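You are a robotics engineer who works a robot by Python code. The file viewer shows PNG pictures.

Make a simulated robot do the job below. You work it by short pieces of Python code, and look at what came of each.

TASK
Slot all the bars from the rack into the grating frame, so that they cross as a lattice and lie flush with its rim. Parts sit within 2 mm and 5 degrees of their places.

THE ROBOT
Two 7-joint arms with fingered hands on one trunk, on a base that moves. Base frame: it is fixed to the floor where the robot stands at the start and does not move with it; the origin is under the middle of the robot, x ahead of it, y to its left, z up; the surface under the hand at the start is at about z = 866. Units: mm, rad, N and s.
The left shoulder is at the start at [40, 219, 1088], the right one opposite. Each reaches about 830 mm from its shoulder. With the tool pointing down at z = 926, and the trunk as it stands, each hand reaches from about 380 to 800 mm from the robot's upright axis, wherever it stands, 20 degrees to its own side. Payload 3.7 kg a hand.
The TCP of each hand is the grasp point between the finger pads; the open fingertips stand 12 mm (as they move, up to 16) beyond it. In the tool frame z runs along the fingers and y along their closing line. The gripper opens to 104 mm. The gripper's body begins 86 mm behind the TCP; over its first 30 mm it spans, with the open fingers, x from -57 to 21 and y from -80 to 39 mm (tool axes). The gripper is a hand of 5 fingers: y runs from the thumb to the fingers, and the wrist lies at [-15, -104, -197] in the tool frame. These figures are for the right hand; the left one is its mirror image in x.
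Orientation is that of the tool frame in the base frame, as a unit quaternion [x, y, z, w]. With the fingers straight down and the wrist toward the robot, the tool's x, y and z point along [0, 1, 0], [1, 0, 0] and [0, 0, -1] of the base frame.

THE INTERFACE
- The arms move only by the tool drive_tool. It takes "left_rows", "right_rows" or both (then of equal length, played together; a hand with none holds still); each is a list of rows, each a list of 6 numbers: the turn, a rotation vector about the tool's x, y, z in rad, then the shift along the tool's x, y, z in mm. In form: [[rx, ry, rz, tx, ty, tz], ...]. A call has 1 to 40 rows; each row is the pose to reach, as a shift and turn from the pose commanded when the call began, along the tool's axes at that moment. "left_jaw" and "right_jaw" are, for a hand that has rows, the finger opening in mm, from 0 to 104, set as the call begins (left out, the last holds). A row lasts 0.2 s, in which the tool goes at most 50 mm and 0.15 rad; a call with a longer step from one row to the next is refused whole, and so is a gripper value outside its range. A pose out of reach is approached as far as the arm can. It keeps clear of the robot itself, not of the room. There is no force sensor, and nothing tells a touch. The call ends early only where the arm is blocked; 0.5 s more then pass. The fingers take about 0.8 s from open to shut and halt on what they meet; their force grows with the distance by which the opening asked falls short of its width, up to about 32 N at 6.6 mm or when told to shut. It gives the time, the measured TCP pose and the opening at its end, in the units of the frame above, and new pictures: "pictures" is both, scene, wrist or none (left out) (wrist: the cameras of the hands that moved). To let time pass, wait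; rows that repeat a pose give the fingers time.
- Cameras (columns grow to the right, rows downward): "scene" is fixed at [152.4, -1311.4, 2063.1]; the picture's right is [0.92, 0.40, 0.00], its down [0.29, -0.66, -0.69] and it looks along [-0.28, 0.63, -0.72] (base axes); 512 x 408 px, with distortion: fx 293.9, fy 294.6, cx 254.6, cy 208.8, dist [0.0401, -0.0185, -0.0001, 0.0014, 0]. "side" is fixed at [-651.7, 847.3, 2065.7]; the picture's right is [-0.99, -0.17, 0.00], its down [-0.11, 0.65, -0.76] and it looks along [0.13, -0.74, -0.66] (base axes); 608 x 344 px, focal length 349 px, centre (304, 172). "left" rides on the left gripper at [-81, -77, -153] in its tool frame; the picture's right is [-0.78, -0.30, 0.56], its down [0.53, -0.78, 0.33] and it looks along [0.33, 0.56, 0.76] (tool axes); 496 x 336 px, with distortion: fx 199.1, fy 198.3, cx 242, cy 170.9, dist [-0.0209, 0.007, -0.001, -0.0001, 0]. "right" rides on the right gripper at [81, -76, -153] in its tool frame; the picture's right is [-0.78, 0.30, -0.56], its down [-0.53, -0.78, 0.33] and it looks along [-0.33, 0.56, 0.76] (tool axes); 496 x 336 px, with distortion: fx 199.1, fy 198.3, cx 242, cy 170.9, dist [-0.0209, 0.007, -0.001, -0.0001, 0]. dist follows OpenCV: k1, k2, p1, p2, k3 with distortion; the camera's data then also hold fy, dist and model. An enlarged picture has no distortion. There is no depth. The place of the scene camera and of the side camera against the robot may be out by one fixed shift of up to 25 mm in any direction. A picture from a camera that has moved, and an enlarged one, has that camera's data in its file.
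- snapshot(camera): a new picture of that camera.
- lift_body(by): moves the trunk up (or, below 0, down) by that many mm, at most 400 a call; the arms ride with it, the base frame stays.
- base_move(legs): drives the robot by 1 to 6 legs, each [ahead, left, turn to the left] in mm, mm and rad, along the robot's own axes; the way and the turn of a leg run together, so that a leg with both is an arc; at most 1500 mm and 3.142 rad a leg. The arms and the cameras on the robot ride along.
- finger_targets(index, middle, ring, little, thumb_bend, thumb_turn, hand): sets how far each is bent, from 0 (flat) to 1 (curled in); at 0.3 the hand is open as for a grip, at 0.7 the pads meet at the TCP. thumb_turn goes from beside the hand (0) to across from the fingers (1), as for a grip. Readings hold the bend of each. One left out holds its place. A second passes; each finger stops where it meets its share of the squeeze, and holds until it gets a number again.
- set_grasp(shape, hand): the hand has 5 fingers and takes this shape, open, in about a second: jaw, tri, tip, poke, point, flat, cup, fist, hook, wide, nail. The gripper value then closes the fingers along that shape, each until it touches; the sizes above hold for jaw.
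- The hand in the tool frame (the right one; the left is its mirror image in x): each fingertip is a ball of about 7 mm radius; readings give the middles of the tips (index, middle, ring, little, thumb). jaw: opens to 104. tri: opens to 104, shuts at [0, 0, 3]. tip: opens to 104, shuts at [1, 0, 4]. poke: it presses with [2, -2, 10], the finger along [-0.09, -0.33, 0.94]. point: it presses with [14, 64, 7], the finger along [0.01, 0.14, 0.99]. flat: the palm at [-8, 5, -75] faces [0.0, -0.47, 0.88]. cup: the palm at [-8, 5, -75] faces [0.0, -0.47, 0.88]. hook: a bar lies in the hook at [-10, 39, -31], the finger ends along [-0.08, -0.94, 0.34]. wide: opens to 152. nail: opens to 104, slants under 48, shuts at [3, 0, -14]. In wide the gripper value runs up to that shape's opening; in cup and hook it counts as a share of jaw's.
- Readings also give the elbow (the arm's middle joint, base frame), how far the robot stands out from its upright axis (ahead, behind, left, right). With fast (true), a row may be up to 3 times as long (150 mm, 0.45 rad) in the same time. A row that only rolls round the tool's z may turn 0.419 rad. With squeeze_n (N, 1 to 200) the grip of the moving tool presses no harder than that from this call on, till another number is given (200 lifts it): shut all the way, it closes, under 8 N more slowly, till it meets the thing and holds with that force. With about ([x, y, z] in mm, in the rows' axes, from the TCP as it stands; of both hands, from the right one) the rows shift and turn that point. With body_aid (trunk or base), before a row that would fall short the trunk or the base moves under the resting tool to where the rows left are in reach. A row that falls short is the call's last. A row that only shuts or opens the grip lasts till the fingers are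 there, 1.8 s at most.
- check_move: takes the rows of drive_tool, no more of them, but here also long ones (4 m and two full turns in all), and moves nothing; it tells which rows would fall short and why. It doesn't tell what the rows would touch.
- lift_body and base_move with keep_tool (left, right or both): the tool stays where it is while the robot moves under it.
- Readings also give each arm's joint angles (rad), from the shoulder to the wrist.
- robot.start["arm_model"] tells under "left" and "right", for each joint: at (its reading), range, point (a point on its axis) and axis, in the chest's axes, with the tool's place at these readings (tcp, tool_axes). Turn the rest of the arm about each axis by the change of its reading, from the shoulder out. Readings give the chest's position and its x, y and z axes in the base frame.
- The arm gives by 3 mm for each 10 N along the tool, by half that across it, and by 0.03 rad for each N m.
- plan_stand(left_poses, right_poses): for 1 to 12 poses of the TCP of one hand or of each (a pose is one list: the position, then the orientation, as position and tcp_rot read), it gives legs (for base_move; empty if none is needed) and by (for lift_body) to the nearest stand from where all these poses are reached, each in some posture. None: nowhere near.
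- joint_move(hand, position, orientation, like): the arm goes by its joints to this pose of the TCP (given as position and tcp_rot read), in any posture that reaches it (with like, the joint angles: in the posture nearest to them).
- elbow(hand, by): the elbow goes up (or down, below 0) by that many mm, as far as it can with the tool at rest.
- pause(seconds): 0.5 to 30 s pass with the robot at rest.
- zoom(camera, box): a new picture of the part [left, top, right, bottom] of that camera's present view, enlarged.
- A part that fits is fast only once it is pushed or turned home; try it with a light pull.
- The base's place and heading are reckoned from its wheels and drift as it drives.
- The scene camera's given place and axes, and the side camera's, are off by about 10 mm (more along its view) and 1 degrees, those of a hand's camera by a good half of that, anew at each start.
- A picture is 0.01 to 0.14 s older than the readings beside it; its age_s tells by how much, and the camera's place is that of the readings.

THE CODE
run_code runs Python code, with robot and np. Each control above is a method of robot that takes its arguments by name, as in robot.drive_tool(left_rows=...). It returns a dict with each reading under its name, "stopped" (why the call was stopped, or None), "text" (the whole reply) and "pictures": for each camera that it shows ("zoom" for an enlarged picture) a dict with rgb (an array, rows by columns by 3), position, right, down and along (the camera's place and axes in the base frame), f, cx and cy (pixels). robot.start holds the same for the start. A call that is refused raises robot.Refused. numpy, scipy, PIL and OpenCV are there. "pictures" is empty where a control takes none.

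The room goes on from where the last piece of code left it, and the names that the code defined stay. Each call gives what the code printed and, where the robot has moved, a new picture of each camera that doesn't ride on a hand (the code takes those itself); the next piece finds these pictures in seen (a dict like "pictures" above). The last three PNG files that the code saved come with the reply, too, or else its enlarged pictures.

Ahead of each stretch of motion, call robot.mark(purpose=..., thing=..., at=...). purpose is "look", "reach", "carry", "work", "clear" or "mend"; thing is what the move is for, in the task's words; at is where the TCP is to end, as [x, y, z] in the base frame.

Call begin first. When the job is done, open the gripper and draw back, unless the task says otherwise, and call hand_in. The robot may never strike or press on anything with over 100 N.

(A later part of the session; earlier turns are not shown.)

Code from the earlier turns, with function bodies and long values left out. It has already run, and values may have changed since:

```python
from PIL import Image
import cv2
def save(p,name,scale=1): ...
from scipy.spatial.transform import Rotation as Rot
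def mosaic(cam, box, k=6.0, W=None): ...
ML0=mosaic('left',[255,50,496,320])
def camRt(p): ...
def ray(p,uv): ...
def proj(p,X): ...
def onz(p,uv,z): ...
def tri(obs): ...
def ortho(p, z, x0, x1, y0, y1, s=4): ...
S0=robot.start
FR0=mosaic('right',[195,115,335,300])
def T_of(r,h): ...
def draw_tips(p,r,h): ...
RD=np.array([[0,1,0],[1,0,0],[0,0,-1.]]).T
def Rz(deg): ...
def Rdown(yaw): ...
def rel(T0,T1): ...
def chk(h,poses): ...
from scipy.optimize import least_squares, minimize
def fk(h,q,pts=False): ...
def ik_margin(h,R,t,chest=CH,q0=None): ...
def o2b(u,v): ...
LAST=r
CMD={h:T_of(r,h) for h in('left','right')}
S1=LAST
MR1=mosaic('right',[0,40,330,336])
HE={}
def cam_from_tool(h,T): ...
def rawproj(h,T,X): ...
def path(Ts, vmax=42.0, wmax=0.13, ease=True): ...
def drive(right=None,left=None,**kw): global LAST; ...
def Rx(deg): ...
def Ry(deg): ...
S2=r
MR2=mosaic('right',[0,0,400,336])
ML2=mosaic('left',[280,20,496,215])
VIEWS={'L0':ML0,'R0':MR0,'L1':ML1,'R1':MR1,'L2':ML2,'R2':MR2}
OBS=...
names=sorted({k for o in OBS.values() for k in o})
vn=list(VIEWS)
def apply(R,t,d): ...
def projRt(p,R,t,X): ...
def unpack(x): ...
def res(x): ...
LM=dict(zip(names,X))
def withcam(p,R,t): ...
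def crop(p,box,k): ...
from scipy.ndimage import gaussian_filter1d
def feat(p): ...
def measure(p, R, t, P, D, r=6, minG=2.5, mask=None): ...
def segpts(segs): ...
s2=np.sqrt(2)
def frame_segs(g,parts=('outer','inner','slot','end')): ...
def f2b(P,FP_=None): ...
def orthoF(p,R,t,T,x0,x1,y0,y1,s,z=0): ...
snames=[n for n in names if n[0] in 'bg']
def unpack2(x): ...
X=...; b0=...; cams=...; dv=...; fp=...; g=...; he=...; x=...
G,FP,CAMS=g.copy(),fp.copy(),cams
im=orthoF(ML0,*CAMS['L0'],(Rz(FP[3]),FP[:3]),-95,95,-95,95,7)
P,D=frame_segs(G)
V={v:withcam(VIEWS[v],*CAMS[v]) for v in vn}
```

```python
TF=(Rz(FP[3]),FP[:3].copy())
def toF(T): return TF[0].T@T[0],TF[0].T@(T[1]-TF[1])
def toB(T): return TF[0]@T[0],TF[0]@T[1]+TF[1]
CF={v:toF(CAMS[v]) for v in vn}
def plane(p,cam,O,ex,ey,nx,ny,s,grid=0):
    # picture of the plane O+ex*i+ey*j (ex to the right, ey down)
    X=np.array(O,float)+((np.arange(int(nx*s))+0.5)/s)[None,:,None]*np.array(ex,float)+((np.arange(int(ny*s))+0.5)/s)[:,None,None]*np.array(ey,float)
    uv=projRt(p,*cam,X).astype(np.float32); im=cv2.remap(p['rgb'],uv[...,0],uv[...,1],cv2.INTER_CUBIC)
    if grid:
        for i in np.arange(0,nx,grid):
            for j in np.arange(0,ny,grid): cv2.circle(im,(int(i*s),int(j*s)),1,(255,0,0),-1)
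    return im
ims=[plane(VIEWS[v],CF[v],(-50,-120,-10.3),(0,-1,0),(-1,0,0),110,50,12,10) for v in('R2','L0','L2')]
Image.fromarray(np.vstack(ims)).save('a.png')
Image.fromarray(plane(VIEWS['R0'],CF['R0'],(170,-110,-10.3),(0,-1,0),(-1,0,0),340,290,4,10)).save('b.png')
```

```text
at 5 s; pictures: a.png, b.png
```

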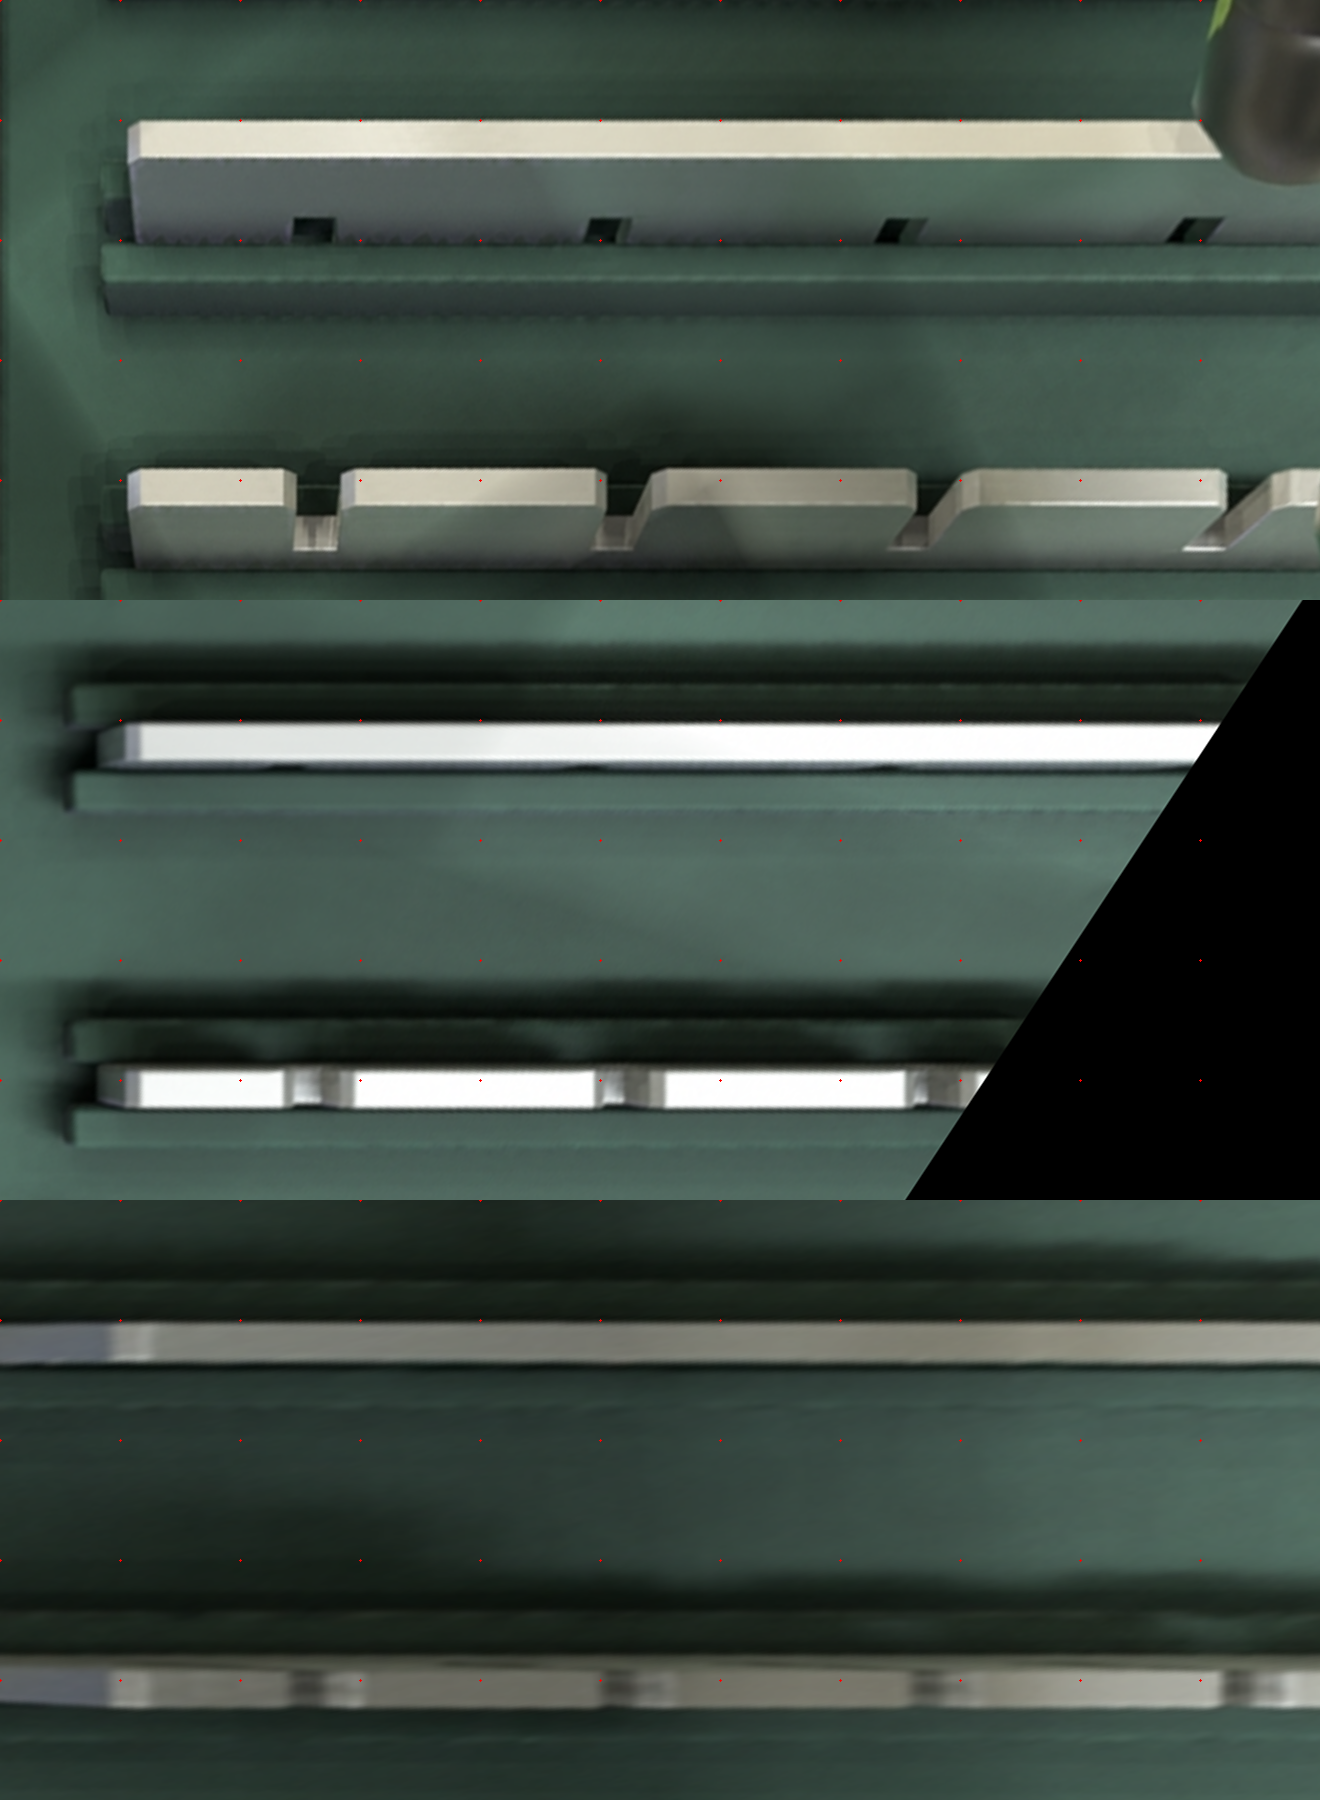

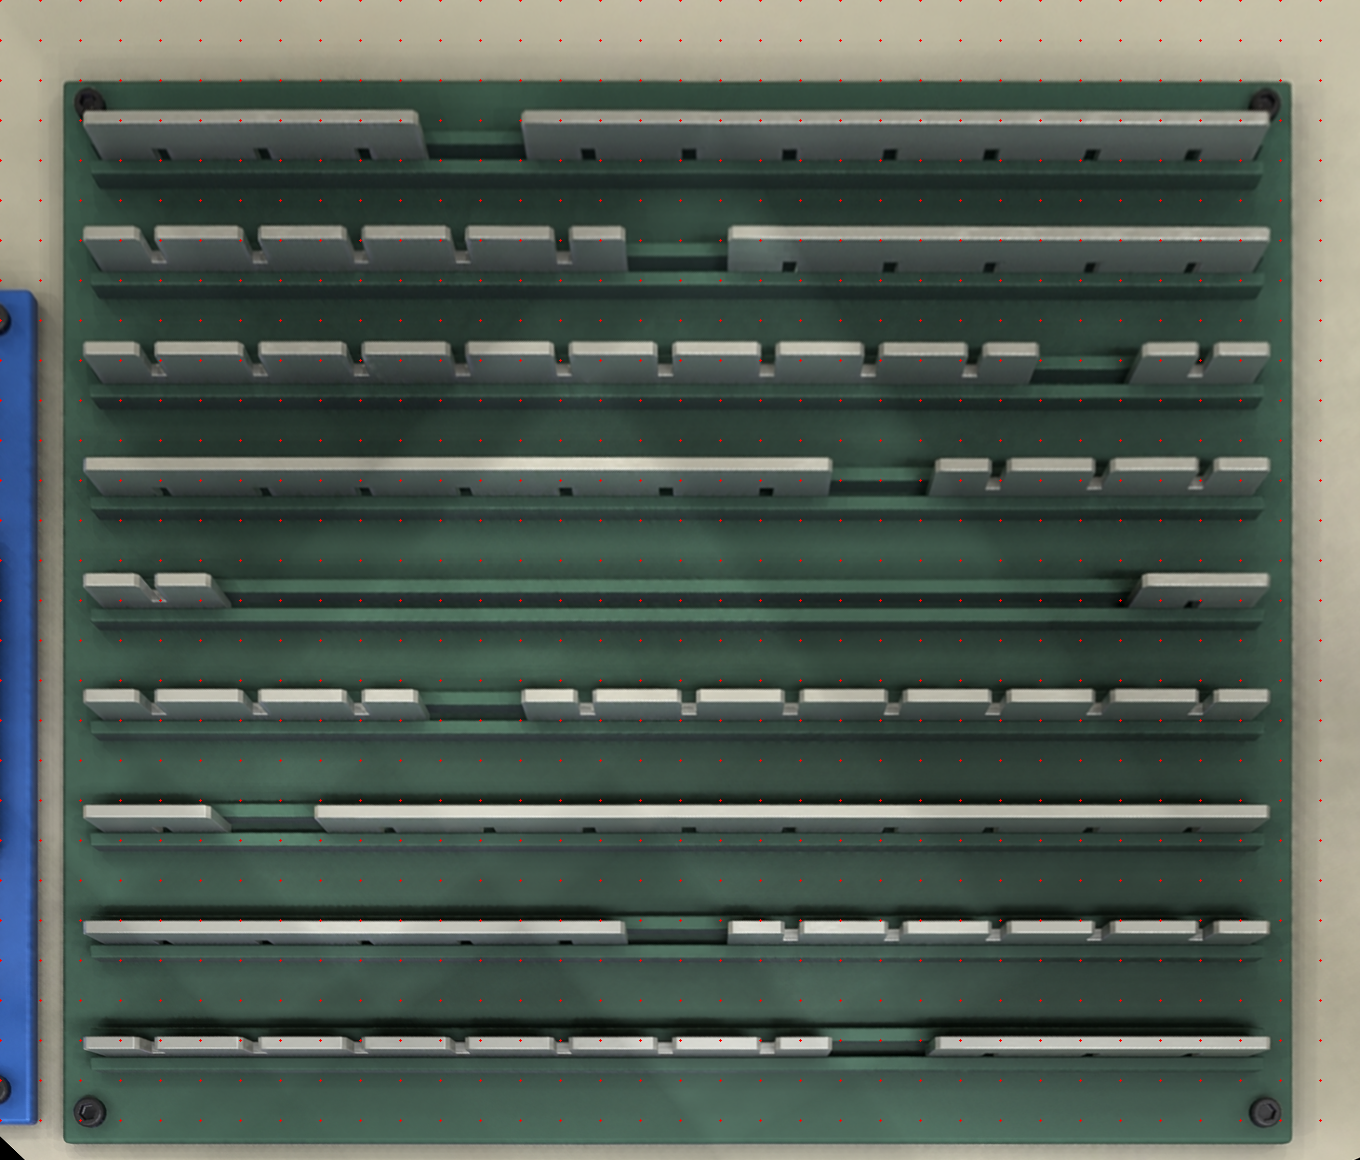

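```python
ims=[plane(MR2,CF['R2'],(u-1.5,-125,-5),(0,-1,0),(0,0,-1),100,25,13,5) for u in(-90.6,-61.67)]
ims.append(plane(ML2,CF['L2'],(90,-79.57,5),(-1,0,0),(0,0,-1),100,40,13,5))
Image.fromarray(np.vstack(ims)).save('a.png')
# tool pose by vision
HEc={}
for h,k in(('right','R'),('left','L')): HEc[h]=apply(*HE[h],he[k])
print(HEc['right'][1])
im=MR2['rgb'].copy()
for q in S2['right_fingertips']:
    uv=projRt(MR2,*HEc['right'],q); d=((np.array(q)-HEc['right'][1])@HEc['right'][0])[2]
    cv2.circle(im,(int(uv[0]),int(uv[1])),int(7*MR2['f']/d),(255,0,0),1,cv2.LINE_AA)
Image.fromarray(im).crop((1300,950,1750,1500)).resize((1125,1375),Image.BICUBIC).save('b.png')
a=robot.zoom(camera='scene',box=[378,200,412,230])['pictures']['zoom']; save(a,'c.png',2)
```

```text
[  84.14  -74.08 -154.48]
at 5 s; pictures: a.png, b.png, c.png
```

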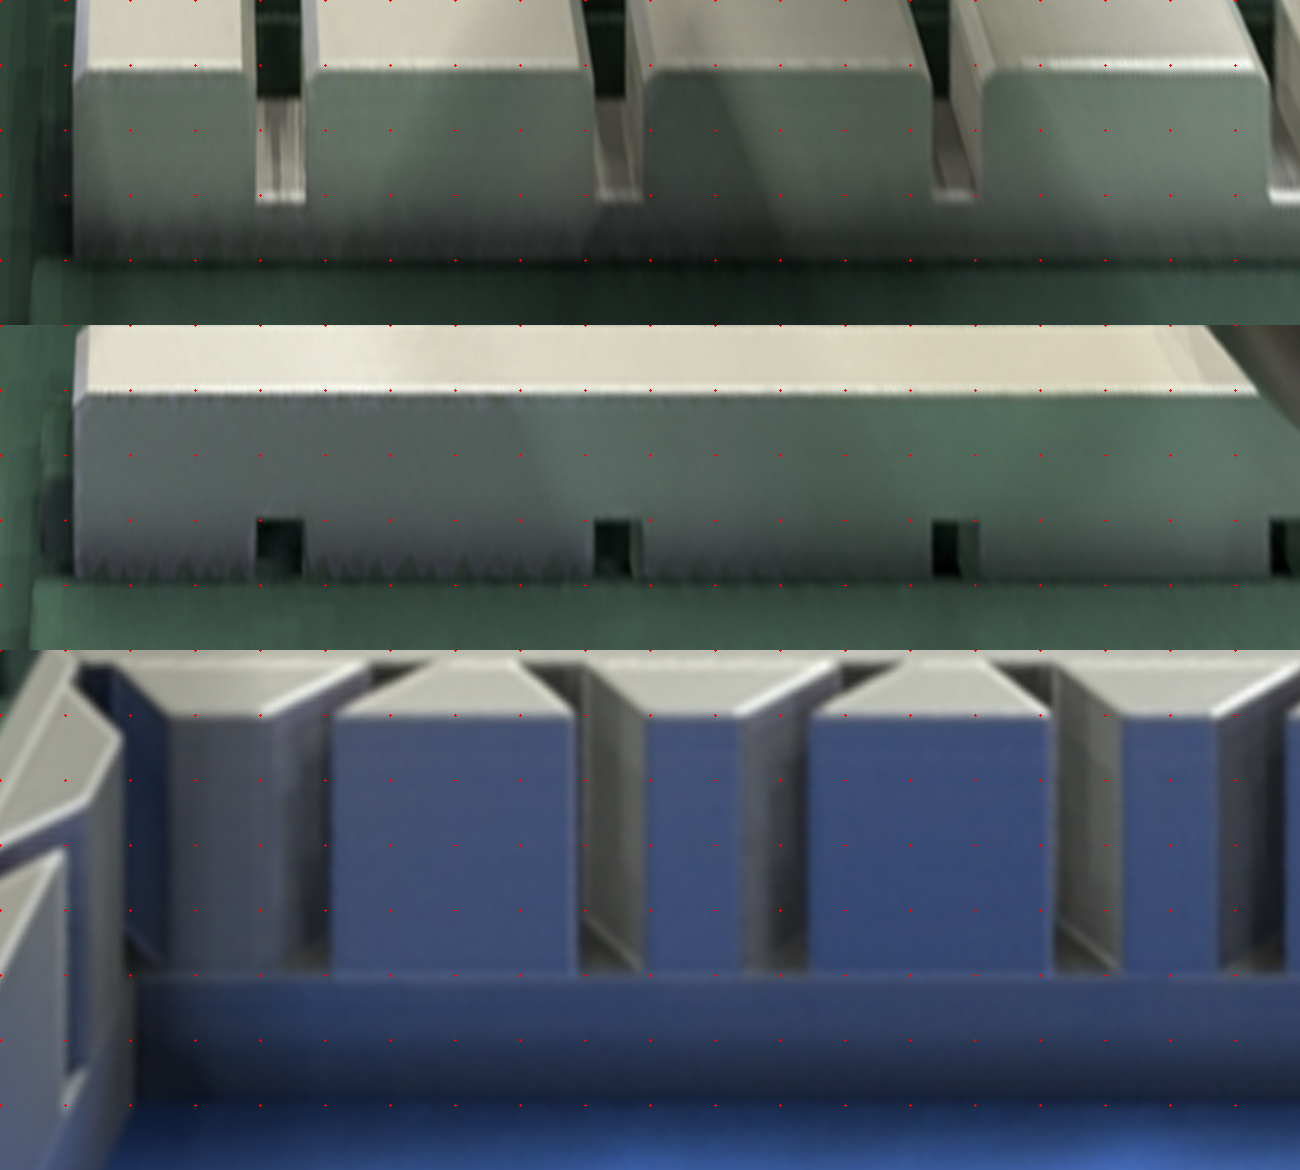

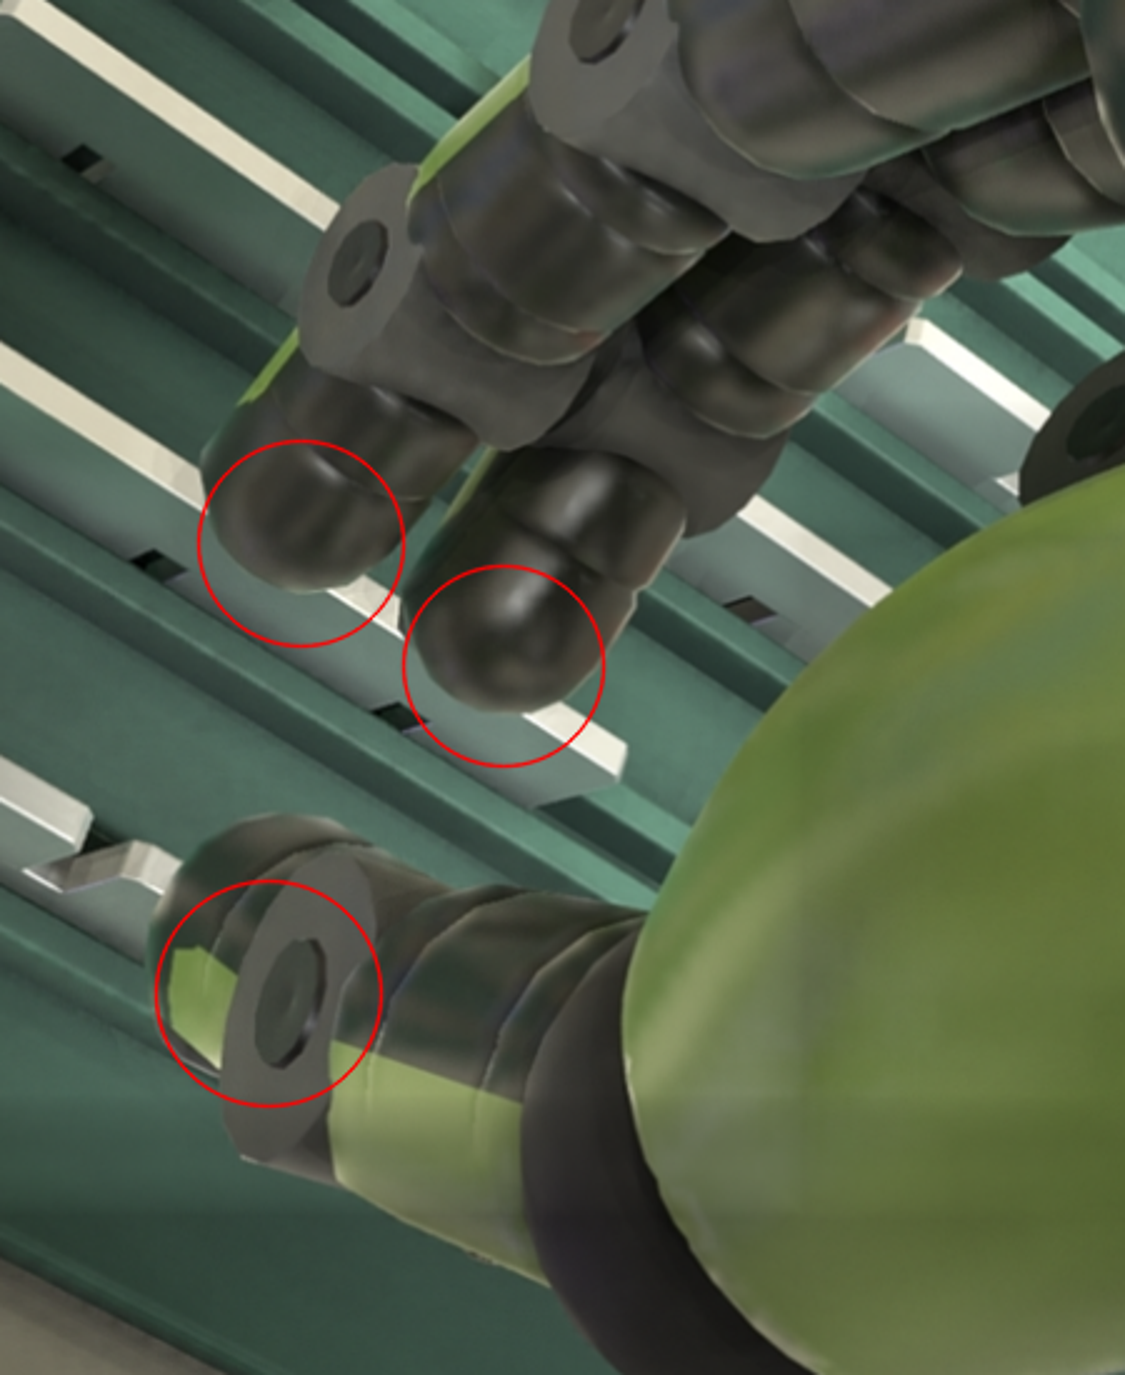

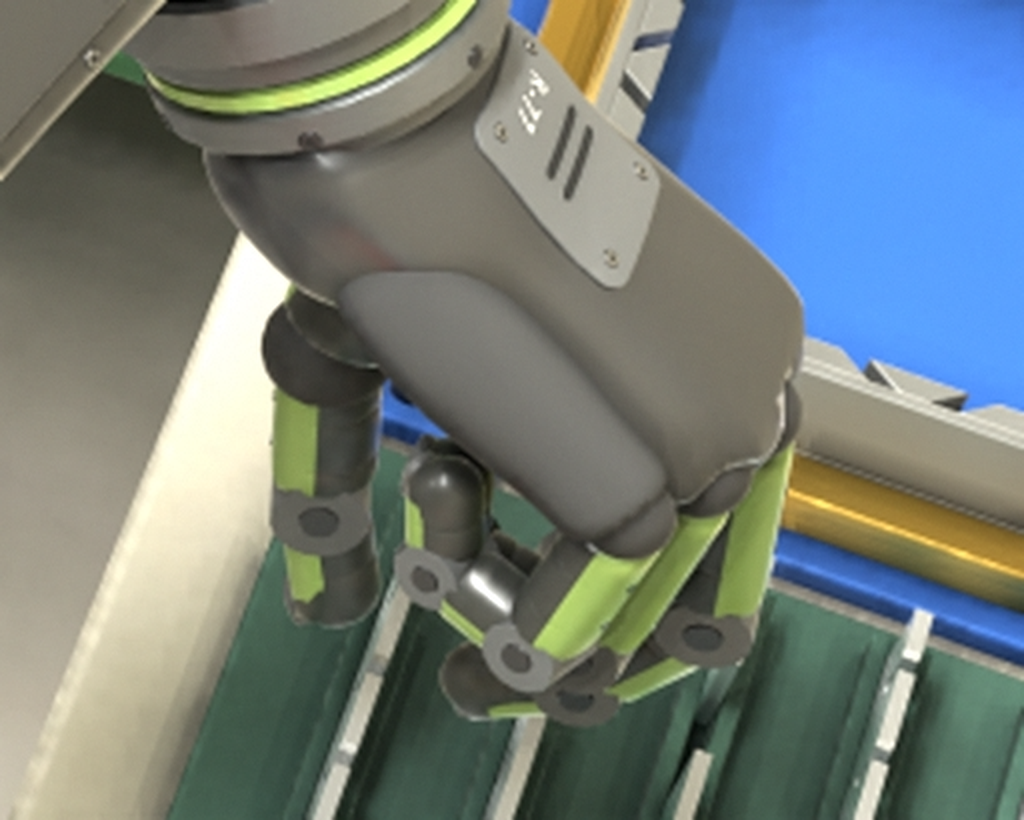

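```python
FL2=mosaic('left',[440,0,496,75]); save(FL2,'a.png',2.5); print(FL2['rgb'].shape)
crop(MR2,(1300,850,1800,1550),2).save('b.png')
ZS=a
Tt=T_of(S2,'right')
print('tool by readings in F',toF(Tt)[1])
```

```text
(450, 496, 3)
tool by readings in F [ -91.74 -222.48   26.39]
at 5 s; pictures: a.png, b.png
```

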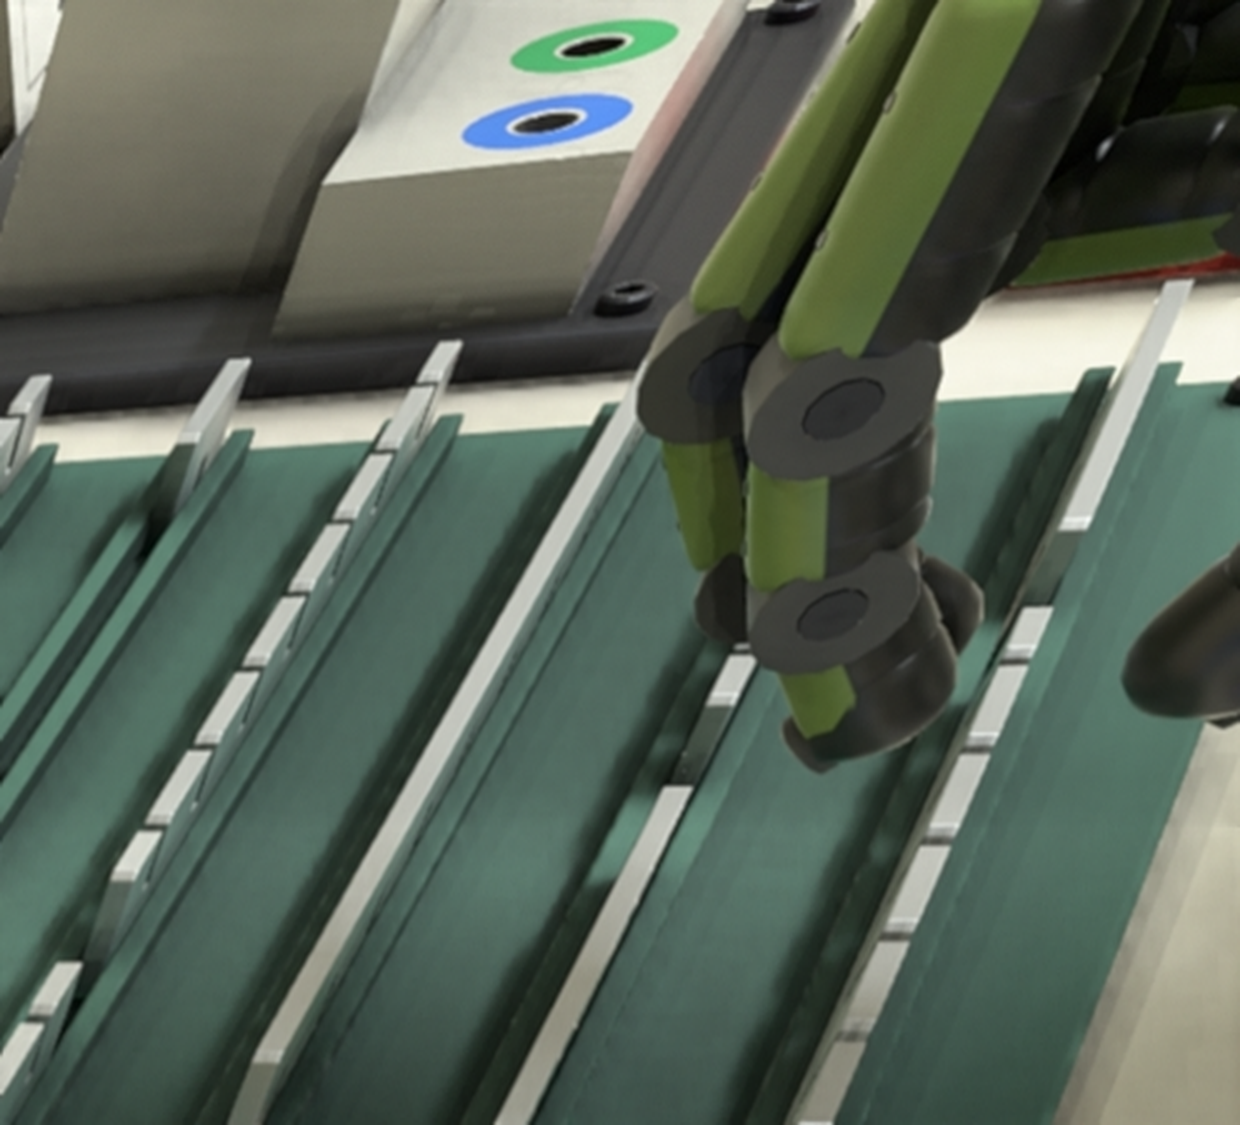

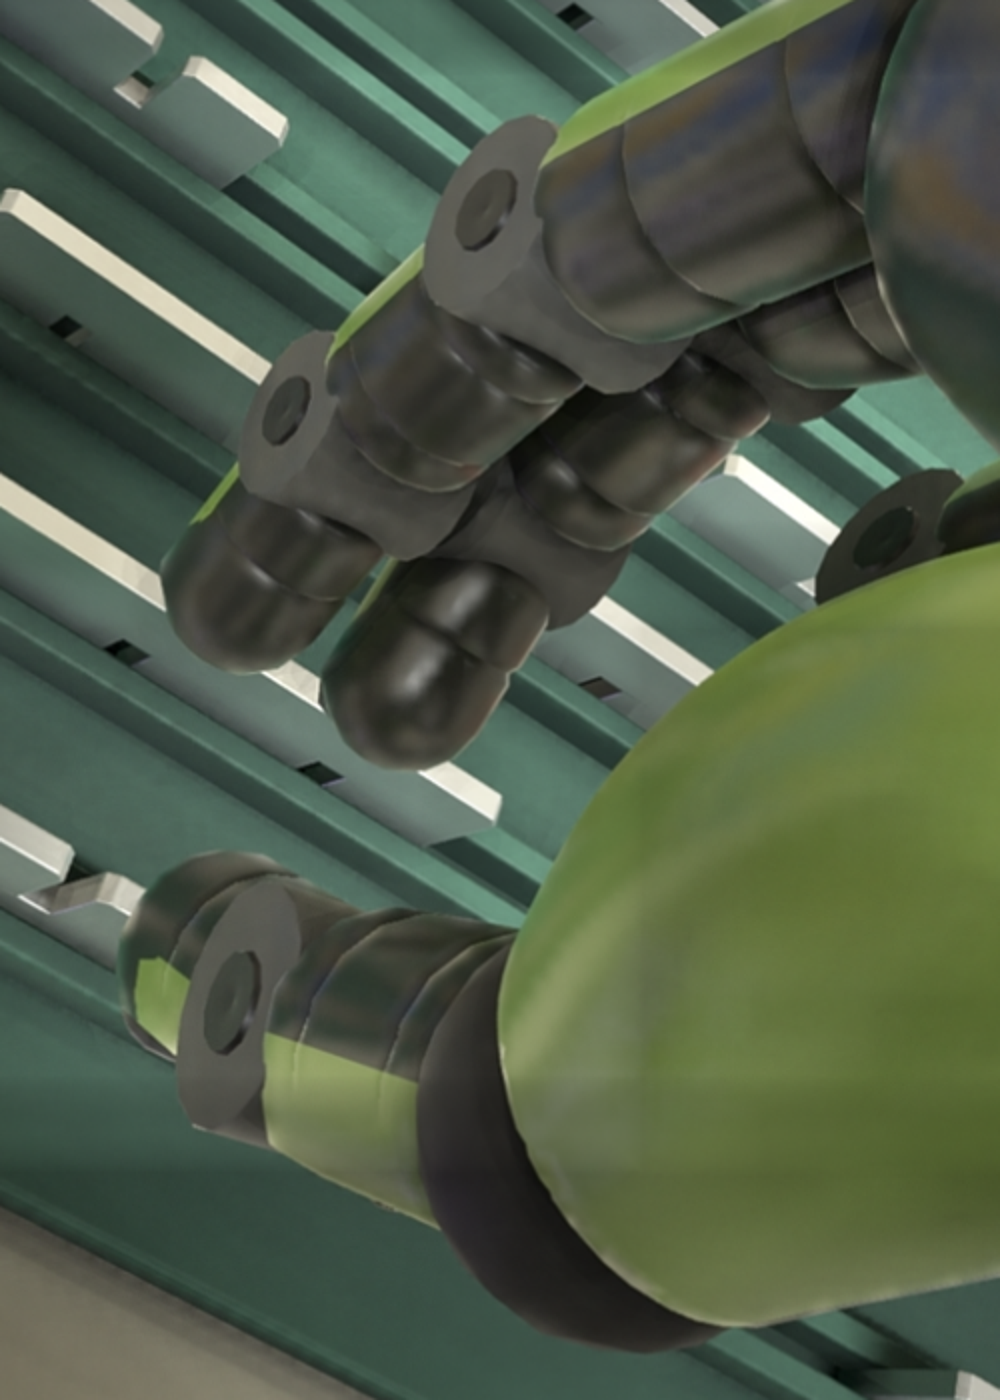

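```python
VL=withcam(FL2,*CF['L2']); VR=withcam(MR2,*CF['R2'])
TtF=toF(Tt)
for n,a_,b_ in [('DIP',(835,613),(286,410)),('PIP',(843,409),(486,209))]:
    X,e=tri([(VL,np.array(a_)/2.5),(VR,np.array(b_)/2+[1300,850])]); print(n,X,e,'tool(readings)',(X-TtF[1])@TtF[0],'cam',(X-CF['R2'][1])@CF['R2'][0])
# side views on the plane through the index finger and through the middle
ims=[plane(FL2,CF['L2'],(-130,-222.5+dx,80),(1,0,0),(0,0,-1),110,75,9,10) for dx in(8.7,)]
Rs,ts=camRt(ZS); ims.append(plane(ZS,toF((Rs,ts)),(-130,-222.5-8.7,80),(1,0,0),(0,0,-1),110,75,9,10))
Image.fromarray(np.vstack(ims)).save('a.png')
print(CF['R2'][1],(CF['R2'][1]-TtF[1])@TtF[0])
```

```text
DIP [ -69.48 -203.64   39.66] [0.058045642378295466, 0.058045642378311155] tool(readings) [ 18.74  22.33 -13.28] cam [  0.61   6.18 182.86]
PIP [ -61.52 -201.89   63.61] [0.08963867036728394, 0.08963867036728503] tool(readings) [ 20.48  30.26 -37.24] cam [ 15.    -8.83 168.45]
[-166.7  -139.7   180.86] [  83.37  -74.77 -154.24]
at 5 s; pictures: a.png
```

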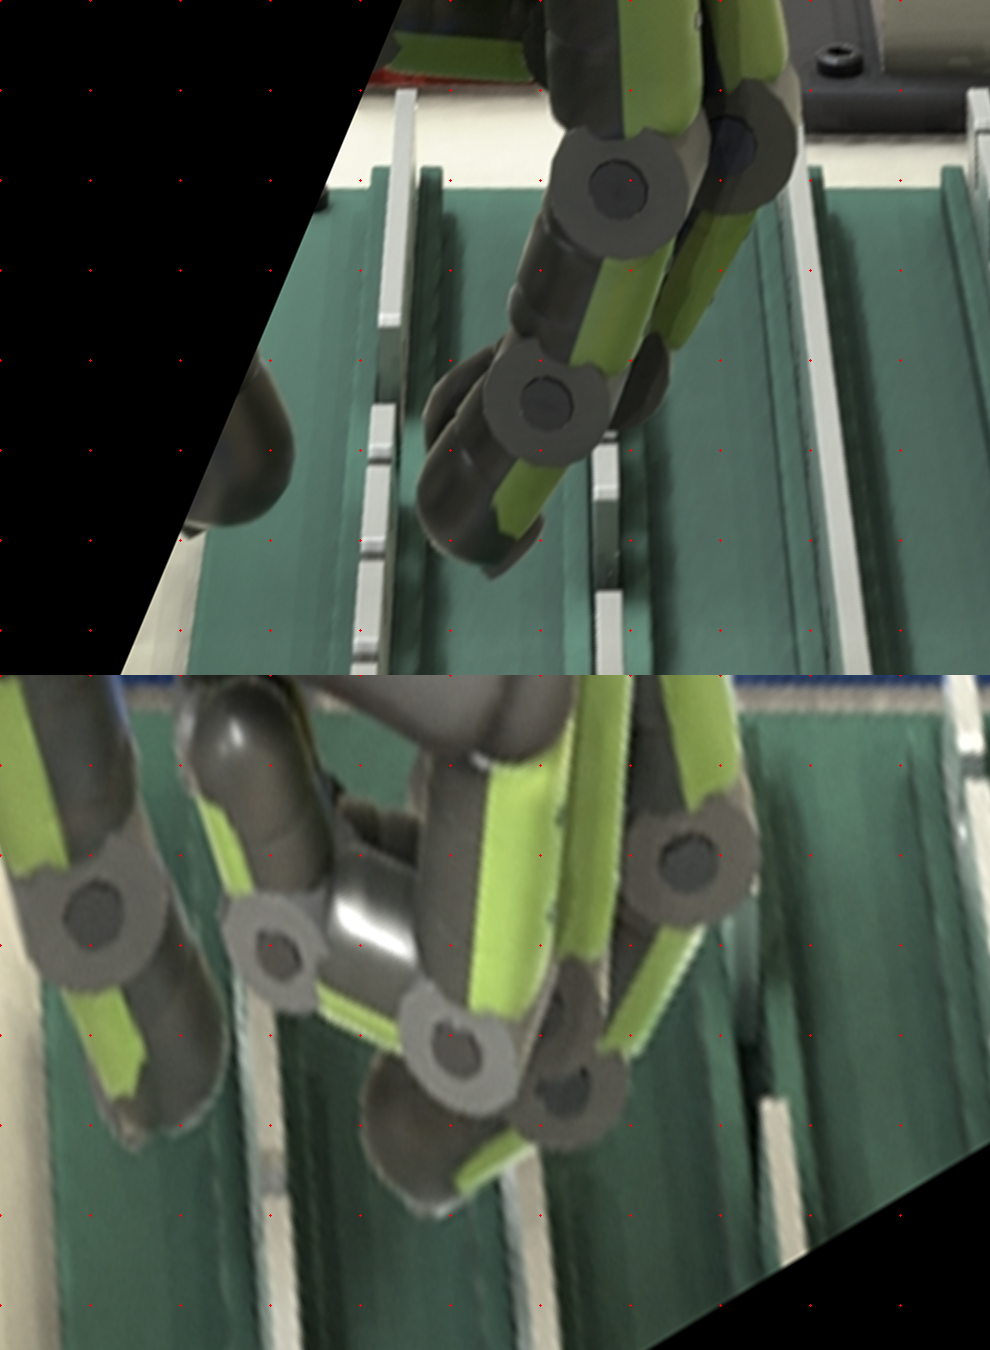

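```python
tipL=np.array([880,690])/2.5; tipR=np.array([1300+305/2.5,950+488/2.5])
X,e=tri([(VL,tipL),(VR,tipR)]); print('index tip F',X,e,'tool',(X-TtF[1])@TtF[0]); Xc=(X-CF['R2'][1])@CF['R2'][0]
# tip centres picked in pictures
tobs=[(FR0,S0['right_fingertips'][1],(421,320)),(FR0,S0['right_fingertips'][2],(499,357)),(FR0,S0['right_fingertips'][0],(355,270)),(FR0,S0['right_fingertips'][4],(150,962)),
      (MR1,S1['right_fingertips'][1],(1102/.7,532/.7)),(MR1,S1['right_fingertips'][0],(1057/.7,496/.7)),(MR1,S1['right_fingertips'][4],(920/.7,990/.7)),
      (MR2,S2['right_fingertips'][0],tipR),(MR2,S2['right_fingertips'][1],(1300+507/2.5,950+611/2.5)),(MR2,S2['right_fingertips'][4],(1300+272/2.5,950+932/2.5))]
def rr(t):
    r=[(projRt(p,HEc['right'][0],t,q)-uv)/4 for p,q,uv in tobs]
    return np.concatenate(r)
s=least_squares(rr,HEc['right'][1]); print(s.x,s.fun.reshape(-1,2)*4)
print('index tip in tool with this mount',HEc['right'][0]@Xc+s.x)
```

```text
index tip F [ -77.27 -212.07   26.36] [0.16032326201874508, 0.16032326201872904] tool [10.34 14.52  0.03]
[  81.3   -76.46 -151.19] [[ 1.41 -3.16]
 [ 1.29  2.81]
 [ 0.52  0.99]
 [ 3.76  1.76]
 [-0.73 -0.67]
 [-7.51  3.82]
 [-1.15  0.18]
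 [-0.07 -3.47]
 [ 0.99 -1.69]
 [ 0.27 -0.75]]
index tip in tool with this mount [ 8.88 13.21  3.14]
at 5 s; pictures: none, as the robot has not moved
```

```python
HEt=(HEc['right'][0],np.array([81.3,-76.2,-150.8]))   # camera in the tool frame, by the fingertips
PITCH=G[3]; BT=3.0; BH=20.0; NW=3.7; ND=10.2; L1=31.7
def blen(N): return L1+(N-1)*PITCH
ROWS={'L7a':(1,0),'U3a':(1,1),'U5a':(2,0),'L5a':(2,1),'U1a':(3,0),'U9':(3,1),'L3a':(4,0),'L7b':(4,1),'L1a':(5,0),'U1b':(5,1),'U7a':(6,0),'L3b':(6,1),'L9':(7,0),'L1b':(7,1),'L5b':(8,0),'U5b':(8,1),'U3b':(9,0),'U7b':(9,1)}
RK=np.array([-90.6,28.92,-130.7,-427.4,-10.4,0.0])
def rackpose(name,rk=None):
    rk=RK if rk is None else rk; row,side=ROWS[name]; L=blen(int(name[1]))
    t=np.array([rk[0]+(row-1)*rk[1],rk[2]-L/2 if side==0 else rk[3]+L/2,rk[4]])
    return Rz(rk[5])@RD,Rz(rk[5])@t
# bar frame like the tool's: x along, y across, z down, origin in the middle of the top
def bar_pts(name,camb,zmax=BH,step=1.5,dims=None):
    L1_,BT_,BH_,NW_,ND_=dims if dims is not None else (L1,BT,BH,NW,ND)
    N=int(name[1]); up=name[0]=='L'; Lh=(L1_+(N-1)*PITCH)/2; ys=np.sign(camb[1])*BT_/2; S=[]; c=1.6
    xs=(np.arange(N)-(N-1)/2)*PITCH
    br=np.r_[-Lh,np.stack([xs-NW_/2,xs+NW_/2],1).ravel(),Lh].reshape(-1,2)
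    nn=lambda l:max(2,int(round(l/step)))
    teeth=[(a+c,b-c,nn(22 if 0<i<N else 11)) for i,(a,b) in enumerate(br)]; full=[(-Lh+c,Lh-c,nn(blen(N)))]
    for a,b,n in(teeth if up else full):
        for y in(ys,-ys): S.append(((a,y,0),(b,y,0),n))
    if zmax>=BH:
        for a,b,n in(full if up else teeth): S.append(((a,ys,BH_),(b,ys,BH_),n))
    zb=min(zmax,BH_-c)
    for sg in(-1,1):
        S.append(((sg*Lh,ys,c),(sg*Lh,ys,zb),10))
        if sg*camb[0]>Lh+25: S.append(((sg*Lh,-ys,c),(sg*Lh,-ys,zb),10))
    for x in xs:
        z0,z1,zf=(c,min(ND_-1,zmax),ND_) if up else (BH_-ND_+1,zb,BH_-ND_)
        if z1>z0+1:
            for sg in(-1,1): S.append(((x+sg*NW_/2,ys,z0),(x+sg*NW_/2,ys,z1),5))
        if zf<zmax: S.append(((x-NW_/2+0.9,ys,zf),(x+NW_/2-0.9,ys,zf),2))
    return segpts(S)
def inv(T): return T[0].T,-T[0].T@T[1]
def mul(A,B): return A[0]@B[0],A[0]@B[1]+A[1]
def xf(T,P): return np.asarray(P,float)@T[0].T+T[1]
INRACK=set(ROWS); PLACED={}
def rack_pts(cam,rk=None,which=None,dims=None):
    Ps=[];Ds=[]
    for n in sorted(INRACK if which is None else which):
        T=rackpose(n,rk); P,D=bar_pts(n,xf(inv(rackpose(n)),cam[1]),zmax=12.5,step=3,dims=dims); Ps.append(xf(T,P)); Ds.append(D@T[0].T)
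    return (np.concatenate(Ps),np.concatenate(Ds)) if Ps else (np.zeros((0,3)),np.zeros((0,3)))
def polymask(p,polys):
    m=np.zeros(p['rgb'].shape[:2],np.uint8)
    for q in polys: cv2.fillPoly(m,[(np.array(q)*p['f']+[p['cx'],p['cy']]).round().astype(np.int32)],1)
    return m>0
HANDPOLY=(np.array([(820,690),(845,610),(905,545),(1050,470),(1130,455),(1428,590),(2200,900),(2200,1400),(1400,1400),(1290,1130),(1190,970),(1150,895),(970,925),(900,885),(820,850),(808,790)])/0.6-[MR2['cx'],MR2['cy']])/MR2['f']
rho=lambda e,c=0.5: np.sign(e)*np.sqrt(2*(np.sqrt(1+(e/c)**2)-1))*c
def tuk(e,c): return np.where(np.abs(e)<c,(1-(e/c)**2)**2,0)
# refine rack and bar sizes on the views I have
masks={v:(polymask(VIEWS[v],[HANDPOLY]) if v[0]=='R' else None) for v in vn}
x=np.r_[RK,L1,BT,BH,NW,ND,np.zeros(6*len(vn))]; use=['L0','R0','L1','R1','R2','L2']
Pf,Df=frame_segs(G); c0={v:CF[v] for v in vn}
for r_ in(4,2.5,2):
    cams={v:apply(*c0[v],x[11+6*i:17+6*i]) for i,v in enumerate(use)}
    M={}
    for v in use:
        P,D=rack_pts(c0[v],x[:6],dims=x[6:11]); M[v]=measure(VIEWS[v],*cams[v],np.r_[P,Pf],np.r_[D,Df],r=r_,mask=masks[v])
    def res3(x):
        r=[]
        for i,v in enumerate(use):
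            cam=apply(*c0[v],x[11+6*i:17+6*i]); P=np.r_[rack_pts(c0[v],x[:6],dims=x[6:11])[0],Pf]; m,n,w=M[v]
            r.append(w*rho(((projRt(VIEWS[v],*cam,P)-m)*n).sum(1)))
        r.append([(x[8]-20)*10]); return np.concatenate(r)
    s=least_squares(res3,x,x_scale='jac',max_nfev=6); x=s.x; print(x[:11],s.cost)
print(x[11:].reshape(-1,6)*[1e3,1e3,1e3,1,1,1])
```

```text
[ -90.73   28.94 -130.76 -427.59  -10.1    -0.     31.88    3.21   20.01    3.57   10.42] 1805.3457665006304
[ -90.75   28.94 -130.77 -427.62  -10.04    0.     31.87    3.22   19.99    3.61   10.41] 1165.0551467719465
[ -90.75   28.94 -130.77 -427.62  -10.02   -0.     31.86    3.22   19.99    3.63   10.41] 1005.8236728390449
[[-0.35  1.63 -0.9  -0.78 -0.04  0.15]
 [ 0.34  1.72 -0.28 -0.56  0.03 -0.52]
 [ 0.73  1.28 -0.86 -0.46  0.45  0.33]
 [-0.84  0.27 -0.7   0.1  -0.46 -0.34]
 [-0.08 -0.08 -0.24  0.06 -0.   -0.05]
 [ 0.61  0.61 -0.36 -0.11  0.27  0.37]]
at 5 s; pictures: none, as the robot has not moved
```

```python
RK=x[:6].copy(); RK[5]=0
CF={v:apply(*c0[v],x[11+6*i:17+6*i]) for i,v in enumerate(use)}
for gam in(0.5,1.0,1.5,2.2):
    out=[]
    for v in('R2','R0','L0'):
        p=dict(VIEWS[v]); p['F']=cv2.GaussianBlur(((p['rgb'].astype(np.float32)+4)/255)**gam*255,(0,0),0.7)
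        e=[]
        for sg in(-1,1):
            P=[];D=[]
            for n in('U5a','U7a','U1a','U3b'):
                T=rackpose(n); a,d=segpts([((-blen(int(n[1]))/2+2,sg*1.5,0),(blen(int(n[1]))/2-2,sg*1.5,0),40)]); P.append(xf(T,a)); D.append(d@T[0].T)
            P=np.concatenate(P);D=np.concatenate(D); m,nn_,w=measure(p,*CF[v],P,D,r=2.5,mask=masks[v])
            d0=((m-projRt(p,*CF[v],P))*nn_).sum(1); d1=((projRt(p,*CF[v],P+[1,0,0])-projRt(p,*CF[v],P))*nn_).sum(1)
            e.append(np.median((d0/d1)[w>0.3]))
        out.append(3+e[1]-e[0])
    print(gam,np.array(out))
```

```text
0.5 [3.21 3.22 3.28]
1.0 [3.17 3.14 3.18]
1.5 [3.13 3.08 3.09]
2.2 [3.09 3.01 2.99]
at 5 s; pictures: none, as the robot has not moved
```

```python
def feat(p):
    if 'F2' not in p:
        lin=cv2.GaussianBlur(((p['rgb'].astype(np.float32)+4)/255)**2.2,(0,0),0.6)
        p['F2']=lin; p.pop('F',None)
        p['valid']=cv2.erode((p['rgb'].max(2)>0).astype(np.uint8),np.ones((7,7),np.uint8))
    return p['F2']
def measure(p,R,t,P,D,r=6,minG=2.5,mask=None):
    F=feat(p); uv=projRt(p,R,t,P); tg=projRt(p,R,t,P+0.2*D)-uv; tg/=np.linalg.norm(tg,axis=1,keepdims=True)+1e-9
    n=np.stack([-tg[:,1],tg[:,0]],1); s=np.arange(-r-3,r+3.01,0.5); prof=0
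    uvc=np.clip(uv,-1e4,1e4)
    for a in(-2,-1,0,1,2):
        q=(uvc[:,None,:]+s[None,:,None]*n[:,None,:]+a*tg[:,None,:]).astype(np.float32)
        prof=prof+cv2.remap(F,q[...,0],q[...,1],cv2.INTER_LINEAR,borderMode=cv2.BORDER_REPLICATE)/5
    prof=gaussian_filter1d(prof,0.8,axis=1)
    g=np.linalg.norm(np.gradient(prof**0.3*255,0.5,axis=1),axis=2)/np.sqrt(3)
    gl=np.linalg.norm(np.gradient(prof,0.5,axis=1),axis=2)
    ismax=np.zeros_like(g,bool); ismax[:,5:-5]=(g[:,5:-5]>=g[:,4:-6])&(g[:,5:-5]>g[:,6:-4])
    sc=g*ismax*np.exp(-0.5*(s/(0.8*r))**2); j=sc.argmax(1).clip(5,len(s)-6); i=np.arange(len(j)); gs=g[i,j]; good=sc[i,j]>0
    for _ in range(3): j=j+np.where(gl[i,j+1]>gl[i,j],1,np.where(gl[i,j-1]>gl[i,j],-1,0))
    y0,y1,y2=gl[i,j-1],gl[i,j],gl[i,j+1]; good&=(y1>=y0)&(y1>=y2); off=s[j]+(0.25*(y0-y2)/np.minimum(y0-2*y1+y2,-1e-9)).clip(-.5,.5)
    H,W=F.shape[:2]; ok=good&(gs>minG)&(uv[:,0]>r+3)&(uv[:,0]<W-r-3)&(uv[:,1]>r+3)&(uv[:,1]<H-r-3)&(((P-t)@R)[:,2]>20)
    ui=uvc.round().astype(int); ui[:,0]=ui[:,0].clip(0,W-1); ui[:,1]=ui[:,1].clip(0,H-1)
    ok&=p['valid'][ui[:,1],ui[:,0]]>0
    if mask is not None: ok&=~mask[ui[:,1],ui[:,0]]
    return uv+off[:,None]*n,n,ok*np.minimum(1,gs/8)
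x=np.r_[RK,31.7,3.0,20,3.8,10.3,np.zeros(6*len(vn)),G]; c0=dict(CF)
for r_ in(2.5,2):
    cams={v:apply(*c0[v],x[11+6*i:17+6*i]) for i,v in enumerate(use)}; M={}
    for v in use:
        Pf,Df=frame_segs(x[-5:]); P,D=rack_pts(c0[v],x[:6],dims=x[6:11]); M[v]=measure(VIEWS[v],*cams[v],np.r_[P,Pf],np.r_[D,Df],r=r_,mask=masks[v])
    def res3(x):
        r=[]; Pf=frame_segs(x[-5:])[0]
        for i,v in enumerate(use):
            cam=apply(*c0[v],x[11+6*i:17+6*i]); P=np.r_[rack_pts(c0[v],x[:6],dims=x[6:11])[0],Pf]; m,n,w=M[v]
            r.append(w*rho(((projRt(VIEWS[v],*cam,P)-m)*n).sum(1)))
        r.append([(x[8]-20)*10,(x[-2]-PITCH)*1e4]); return np.concatenate(r)
    s=least_squares(res3,x,x_scale='jac',max_nfev=6); x=s.x; print(x[:11],x[-5:],s.cost)
CF={v:apply(*c0[v],x[11+6*i:17+6*i]) for i,v in enumerate(use)}
RK=x[:6].copy(); RK[5]=0; G=x[-5:].copy(); L1,BT,BH,NW,ND=x[6],3.0,20.0,x[9],x[10]
TV=mul(CF['R2'],inv(HEt)); print('tool by vision in F',TV[1],np.degrees(Rot.from_matrix(RD.T@TV[0]).as_rotvec()))
```

```text
[ -90.74   28.94 -130.75 -427.6   -10.1    -0.01   31.8     3.     19.93    3.75   10.46] [89.13 86.02 79.67 25.92  3.84] 1128.2226962301718
[ -90.74   28.94 -130.75 -427.6   -10.08   -0.01   31.79    3.     19.92    3.76   10.46] [89.13 86.02 79.67 25.92  3.84] 939.4958857438893
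tool by vision in F [ -90.7  -220.99   29.88] [ 0.17 -0.09 -0.19]
at 5 s; pictures: none, as the robot has not moved
```

```python
def reading_cam(h,r=None):
    r=LAST if r is None else r
    p=robot.snapshot(camera=h)['pictures'][h]
    return toF(apply(*camRt(p),he['R' if h=='right' else 'L']))
def boxfor(cam,P,pad=8):
    Y=(np.asarray(P,float)-cam[1])@cam[0]; Y=Y[Y[:,2]>30]; u=Y[:,0]/Y[:,2]; v=Y[:,1]/Y[:,2]; k=1-0.0209*np.minimum(u*u+v*v,2)+0.007*np.minimum(u*u+v*v,2)**2
    uv=np.stack([u*k*199.1+242,v*k*198.3+170.9],1); ok=(uv[:,0]>-10)&(uv[:,0]<506)&(uv[:,1]>-10)&(uv[:,1]<346); uv=uv[ok]
    l,t=np.maximum(uv.min(0)-pad,0); r,b=np.minimum(uv.max(0)+pad,[496,336])
    l=min(l,496-83); t=min(t,336-56)
    return [int(l),int(t),int(r),int(b)]
def gn_fit(fun,x0,iters=4,c=1.5):
    # fun(x)-> (edge residuals, weights, prior residuals)
    x=x0.copy()
    for it in range(iters):
        e,w,pr=fun(x); J=[];Jp=[]
        for i in range(len(x)):
            d=np.zeros(len(x)); d[i]=1e-5 if i%6<3 else 1e-3
            e2,_,p2=fun(x+d); J.append((e2-e)/d[i]); Jp.append((p2-pr)/d[i])
        J=np.array(J).T; Jp=np.array(Jp).T; W=w/(1+(e/c)**2)**2
        H=J.T@(J*W[:,None])+Jp.T@Jp; x=x-np.linalg.solve(H,J.T@(W*e)+Jp.T@pr)
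    return x,e,w,np.linalg.inv(H)
def coarse(p,cam,P,D,mask,rng=26):
    # best picture shift of the projected edges
    F=feat(p)**0.3*255; F=cv2.GaussianBlur(cv2.resize(F,None,fx=.5,fy=.5,interpolation=cv2.INTER_AREA),(0,0),1.0)
    gx=cv2.Sobel(F,-1,1,0)/8; gy=cv2.Sobel(F,-1,0,1)/8
    uv=projRt(p,*cam,P); tg=projRt(p,*cam,P+0.2*D)-uv; tg/=np.linalg.norm(tg,axis=1,keepdims=True)+1e-9; H,W=p['rgb'].shape[:2]
    ok=(uv[:,0]>rng+2)&(uv[:,0]<W-rng-4)&(uv[:,1]>rng+2)&(uv[:,1]<H-rng-4)&(((P-cam[1])@cam[0])[:,2]>20)
    uv=uv[ok];tg=tg[ok]
    if mask is not None:
        k=~mask[uv[:,1].astype(int),uv[:,0].astype(int)]; uv=uv[k];tg=tg[k]
    ui=(uv/2).astype(int); best=(-1,0,0)
    for dx in range(-rng//2,rng//2+1):
        for dy in range(-rng//2,rng//2+1):
            a=ui[:,1]+dy;b=ui[:,0]+dx
            sc=np.minimum(np.abs(gy[a,b]*tg[:,:1]-gx[a,b]*tg[:,1:]).mean(1),8).sum()
            if sc>best[0]: best=(sc,2*dx,2*dy)
    return np.array(best[1:],float),np.median(((P[ok]-cam[1])@cam[0])[:,2])
def locate(p,cam0,P,D,mask=None,rs=(9,6,4,2.5,2),docoarse=True,verbose=True):
    x=np.zeros(6)
    if docoarse:
        sh,dep=coarse(p,cam0,P,D,mask); x[3:5]=-sh*dep/p['f']
    for r_ in rs:
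        m,n,w=measure(p,*apply(*cam0,x),P,D,r=r_,mask=mask); k=w>0; Pk,m,n,w=P[k],m[k],n[k],w[k]
        x,e,w,Cv=gn_fit(lambda x:(((projRt(p,*apply(*cam0,x),Pk)-m)*n).sum(1),w,x/[.004,.004,.004,3,3,3]),x,3,c=max(1.0,r_*0.5))
    if verbose: print('  locate n',len(e),'inl',int((np.abs(e)<1).sum()),'med',np.median(np.abs(e)).round(2),'d',x*[1e3,1e3,1e3,1,1,1])
    return apply(*cam0,x)
def eul(T,yaw=0): return np.degrees(Rot.from_matrix(Rdown(yaw).T@T[0]).as_rotvec())
def setmap(TV_):
    global MAP,TV
    TV=TV_; MAP=mul(CMD['right'],inv(TV_))
def goF(Ts,vmax=42.,wmax=0.13,**kw):
    return drive(right=path([CMD['right']]+[mul(MAP,T) for T in Ts],vmax,wmax),**kw)
def look_rack(name,k=6):
    global PR,CR
    cam0=reading_cam('right'); T=rackpose(name); P,D=rack_pts(cam0); Pf,Df=frame_segs(G,('outer','inner')); P=np.r_[P,Pf];D=np.r_[D,Df]
    PR=mosaic('right',[60,40,310,270],k); CR=locate(PR,cam0,P,D,polymask(PR,[HANDPOLY]))
    tv=mul(CR,inv(HEt)); print('  tool F',tv[1],'rot',eul(tv),' bar in tool',xf(inv(tv),T[1])); return tv
setmap(TV); name='L7a'; Tb=rackpose(name); Tg=(Tb[0],Tb[1]+[0,0,-0.4])
robot.mark(purpose='reach',thing='7-notch lower bar',at=[float(v) for v in toB(Tg)[1]])
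r=goF([Tg],vmax=15,right_jaw=9); print(r['right_fingertips'])
tv=look_rack(name); save(PR,'a.png',0.8)
```

```text
right t 6.7 cmd [ 395.69 -133.35  884.64] read [394.3, -132.5, 887.1] err mrad [-9.6  0.6 -8.1] gap 7.9
[[9.2, 10.4, 4.0], [-9.3, 11.4, 4.1], [-24.5, -6.6, -55.3], [-35.8, -8.3, -60.6], [0.0, -12.4, 3.0]]
  locate n 1150 inl 1125 med 0.32 d [ 2.69 -0.63  0.6   0.03 -1.07  0.27]
  tool F [ -88.67 -225.83   -8.13] rot [-0.46  0.07 -0.13]  bar in tool [ 1.42 -2.08  1.93]
at 7 s; pictures: scene, side, a.png
```

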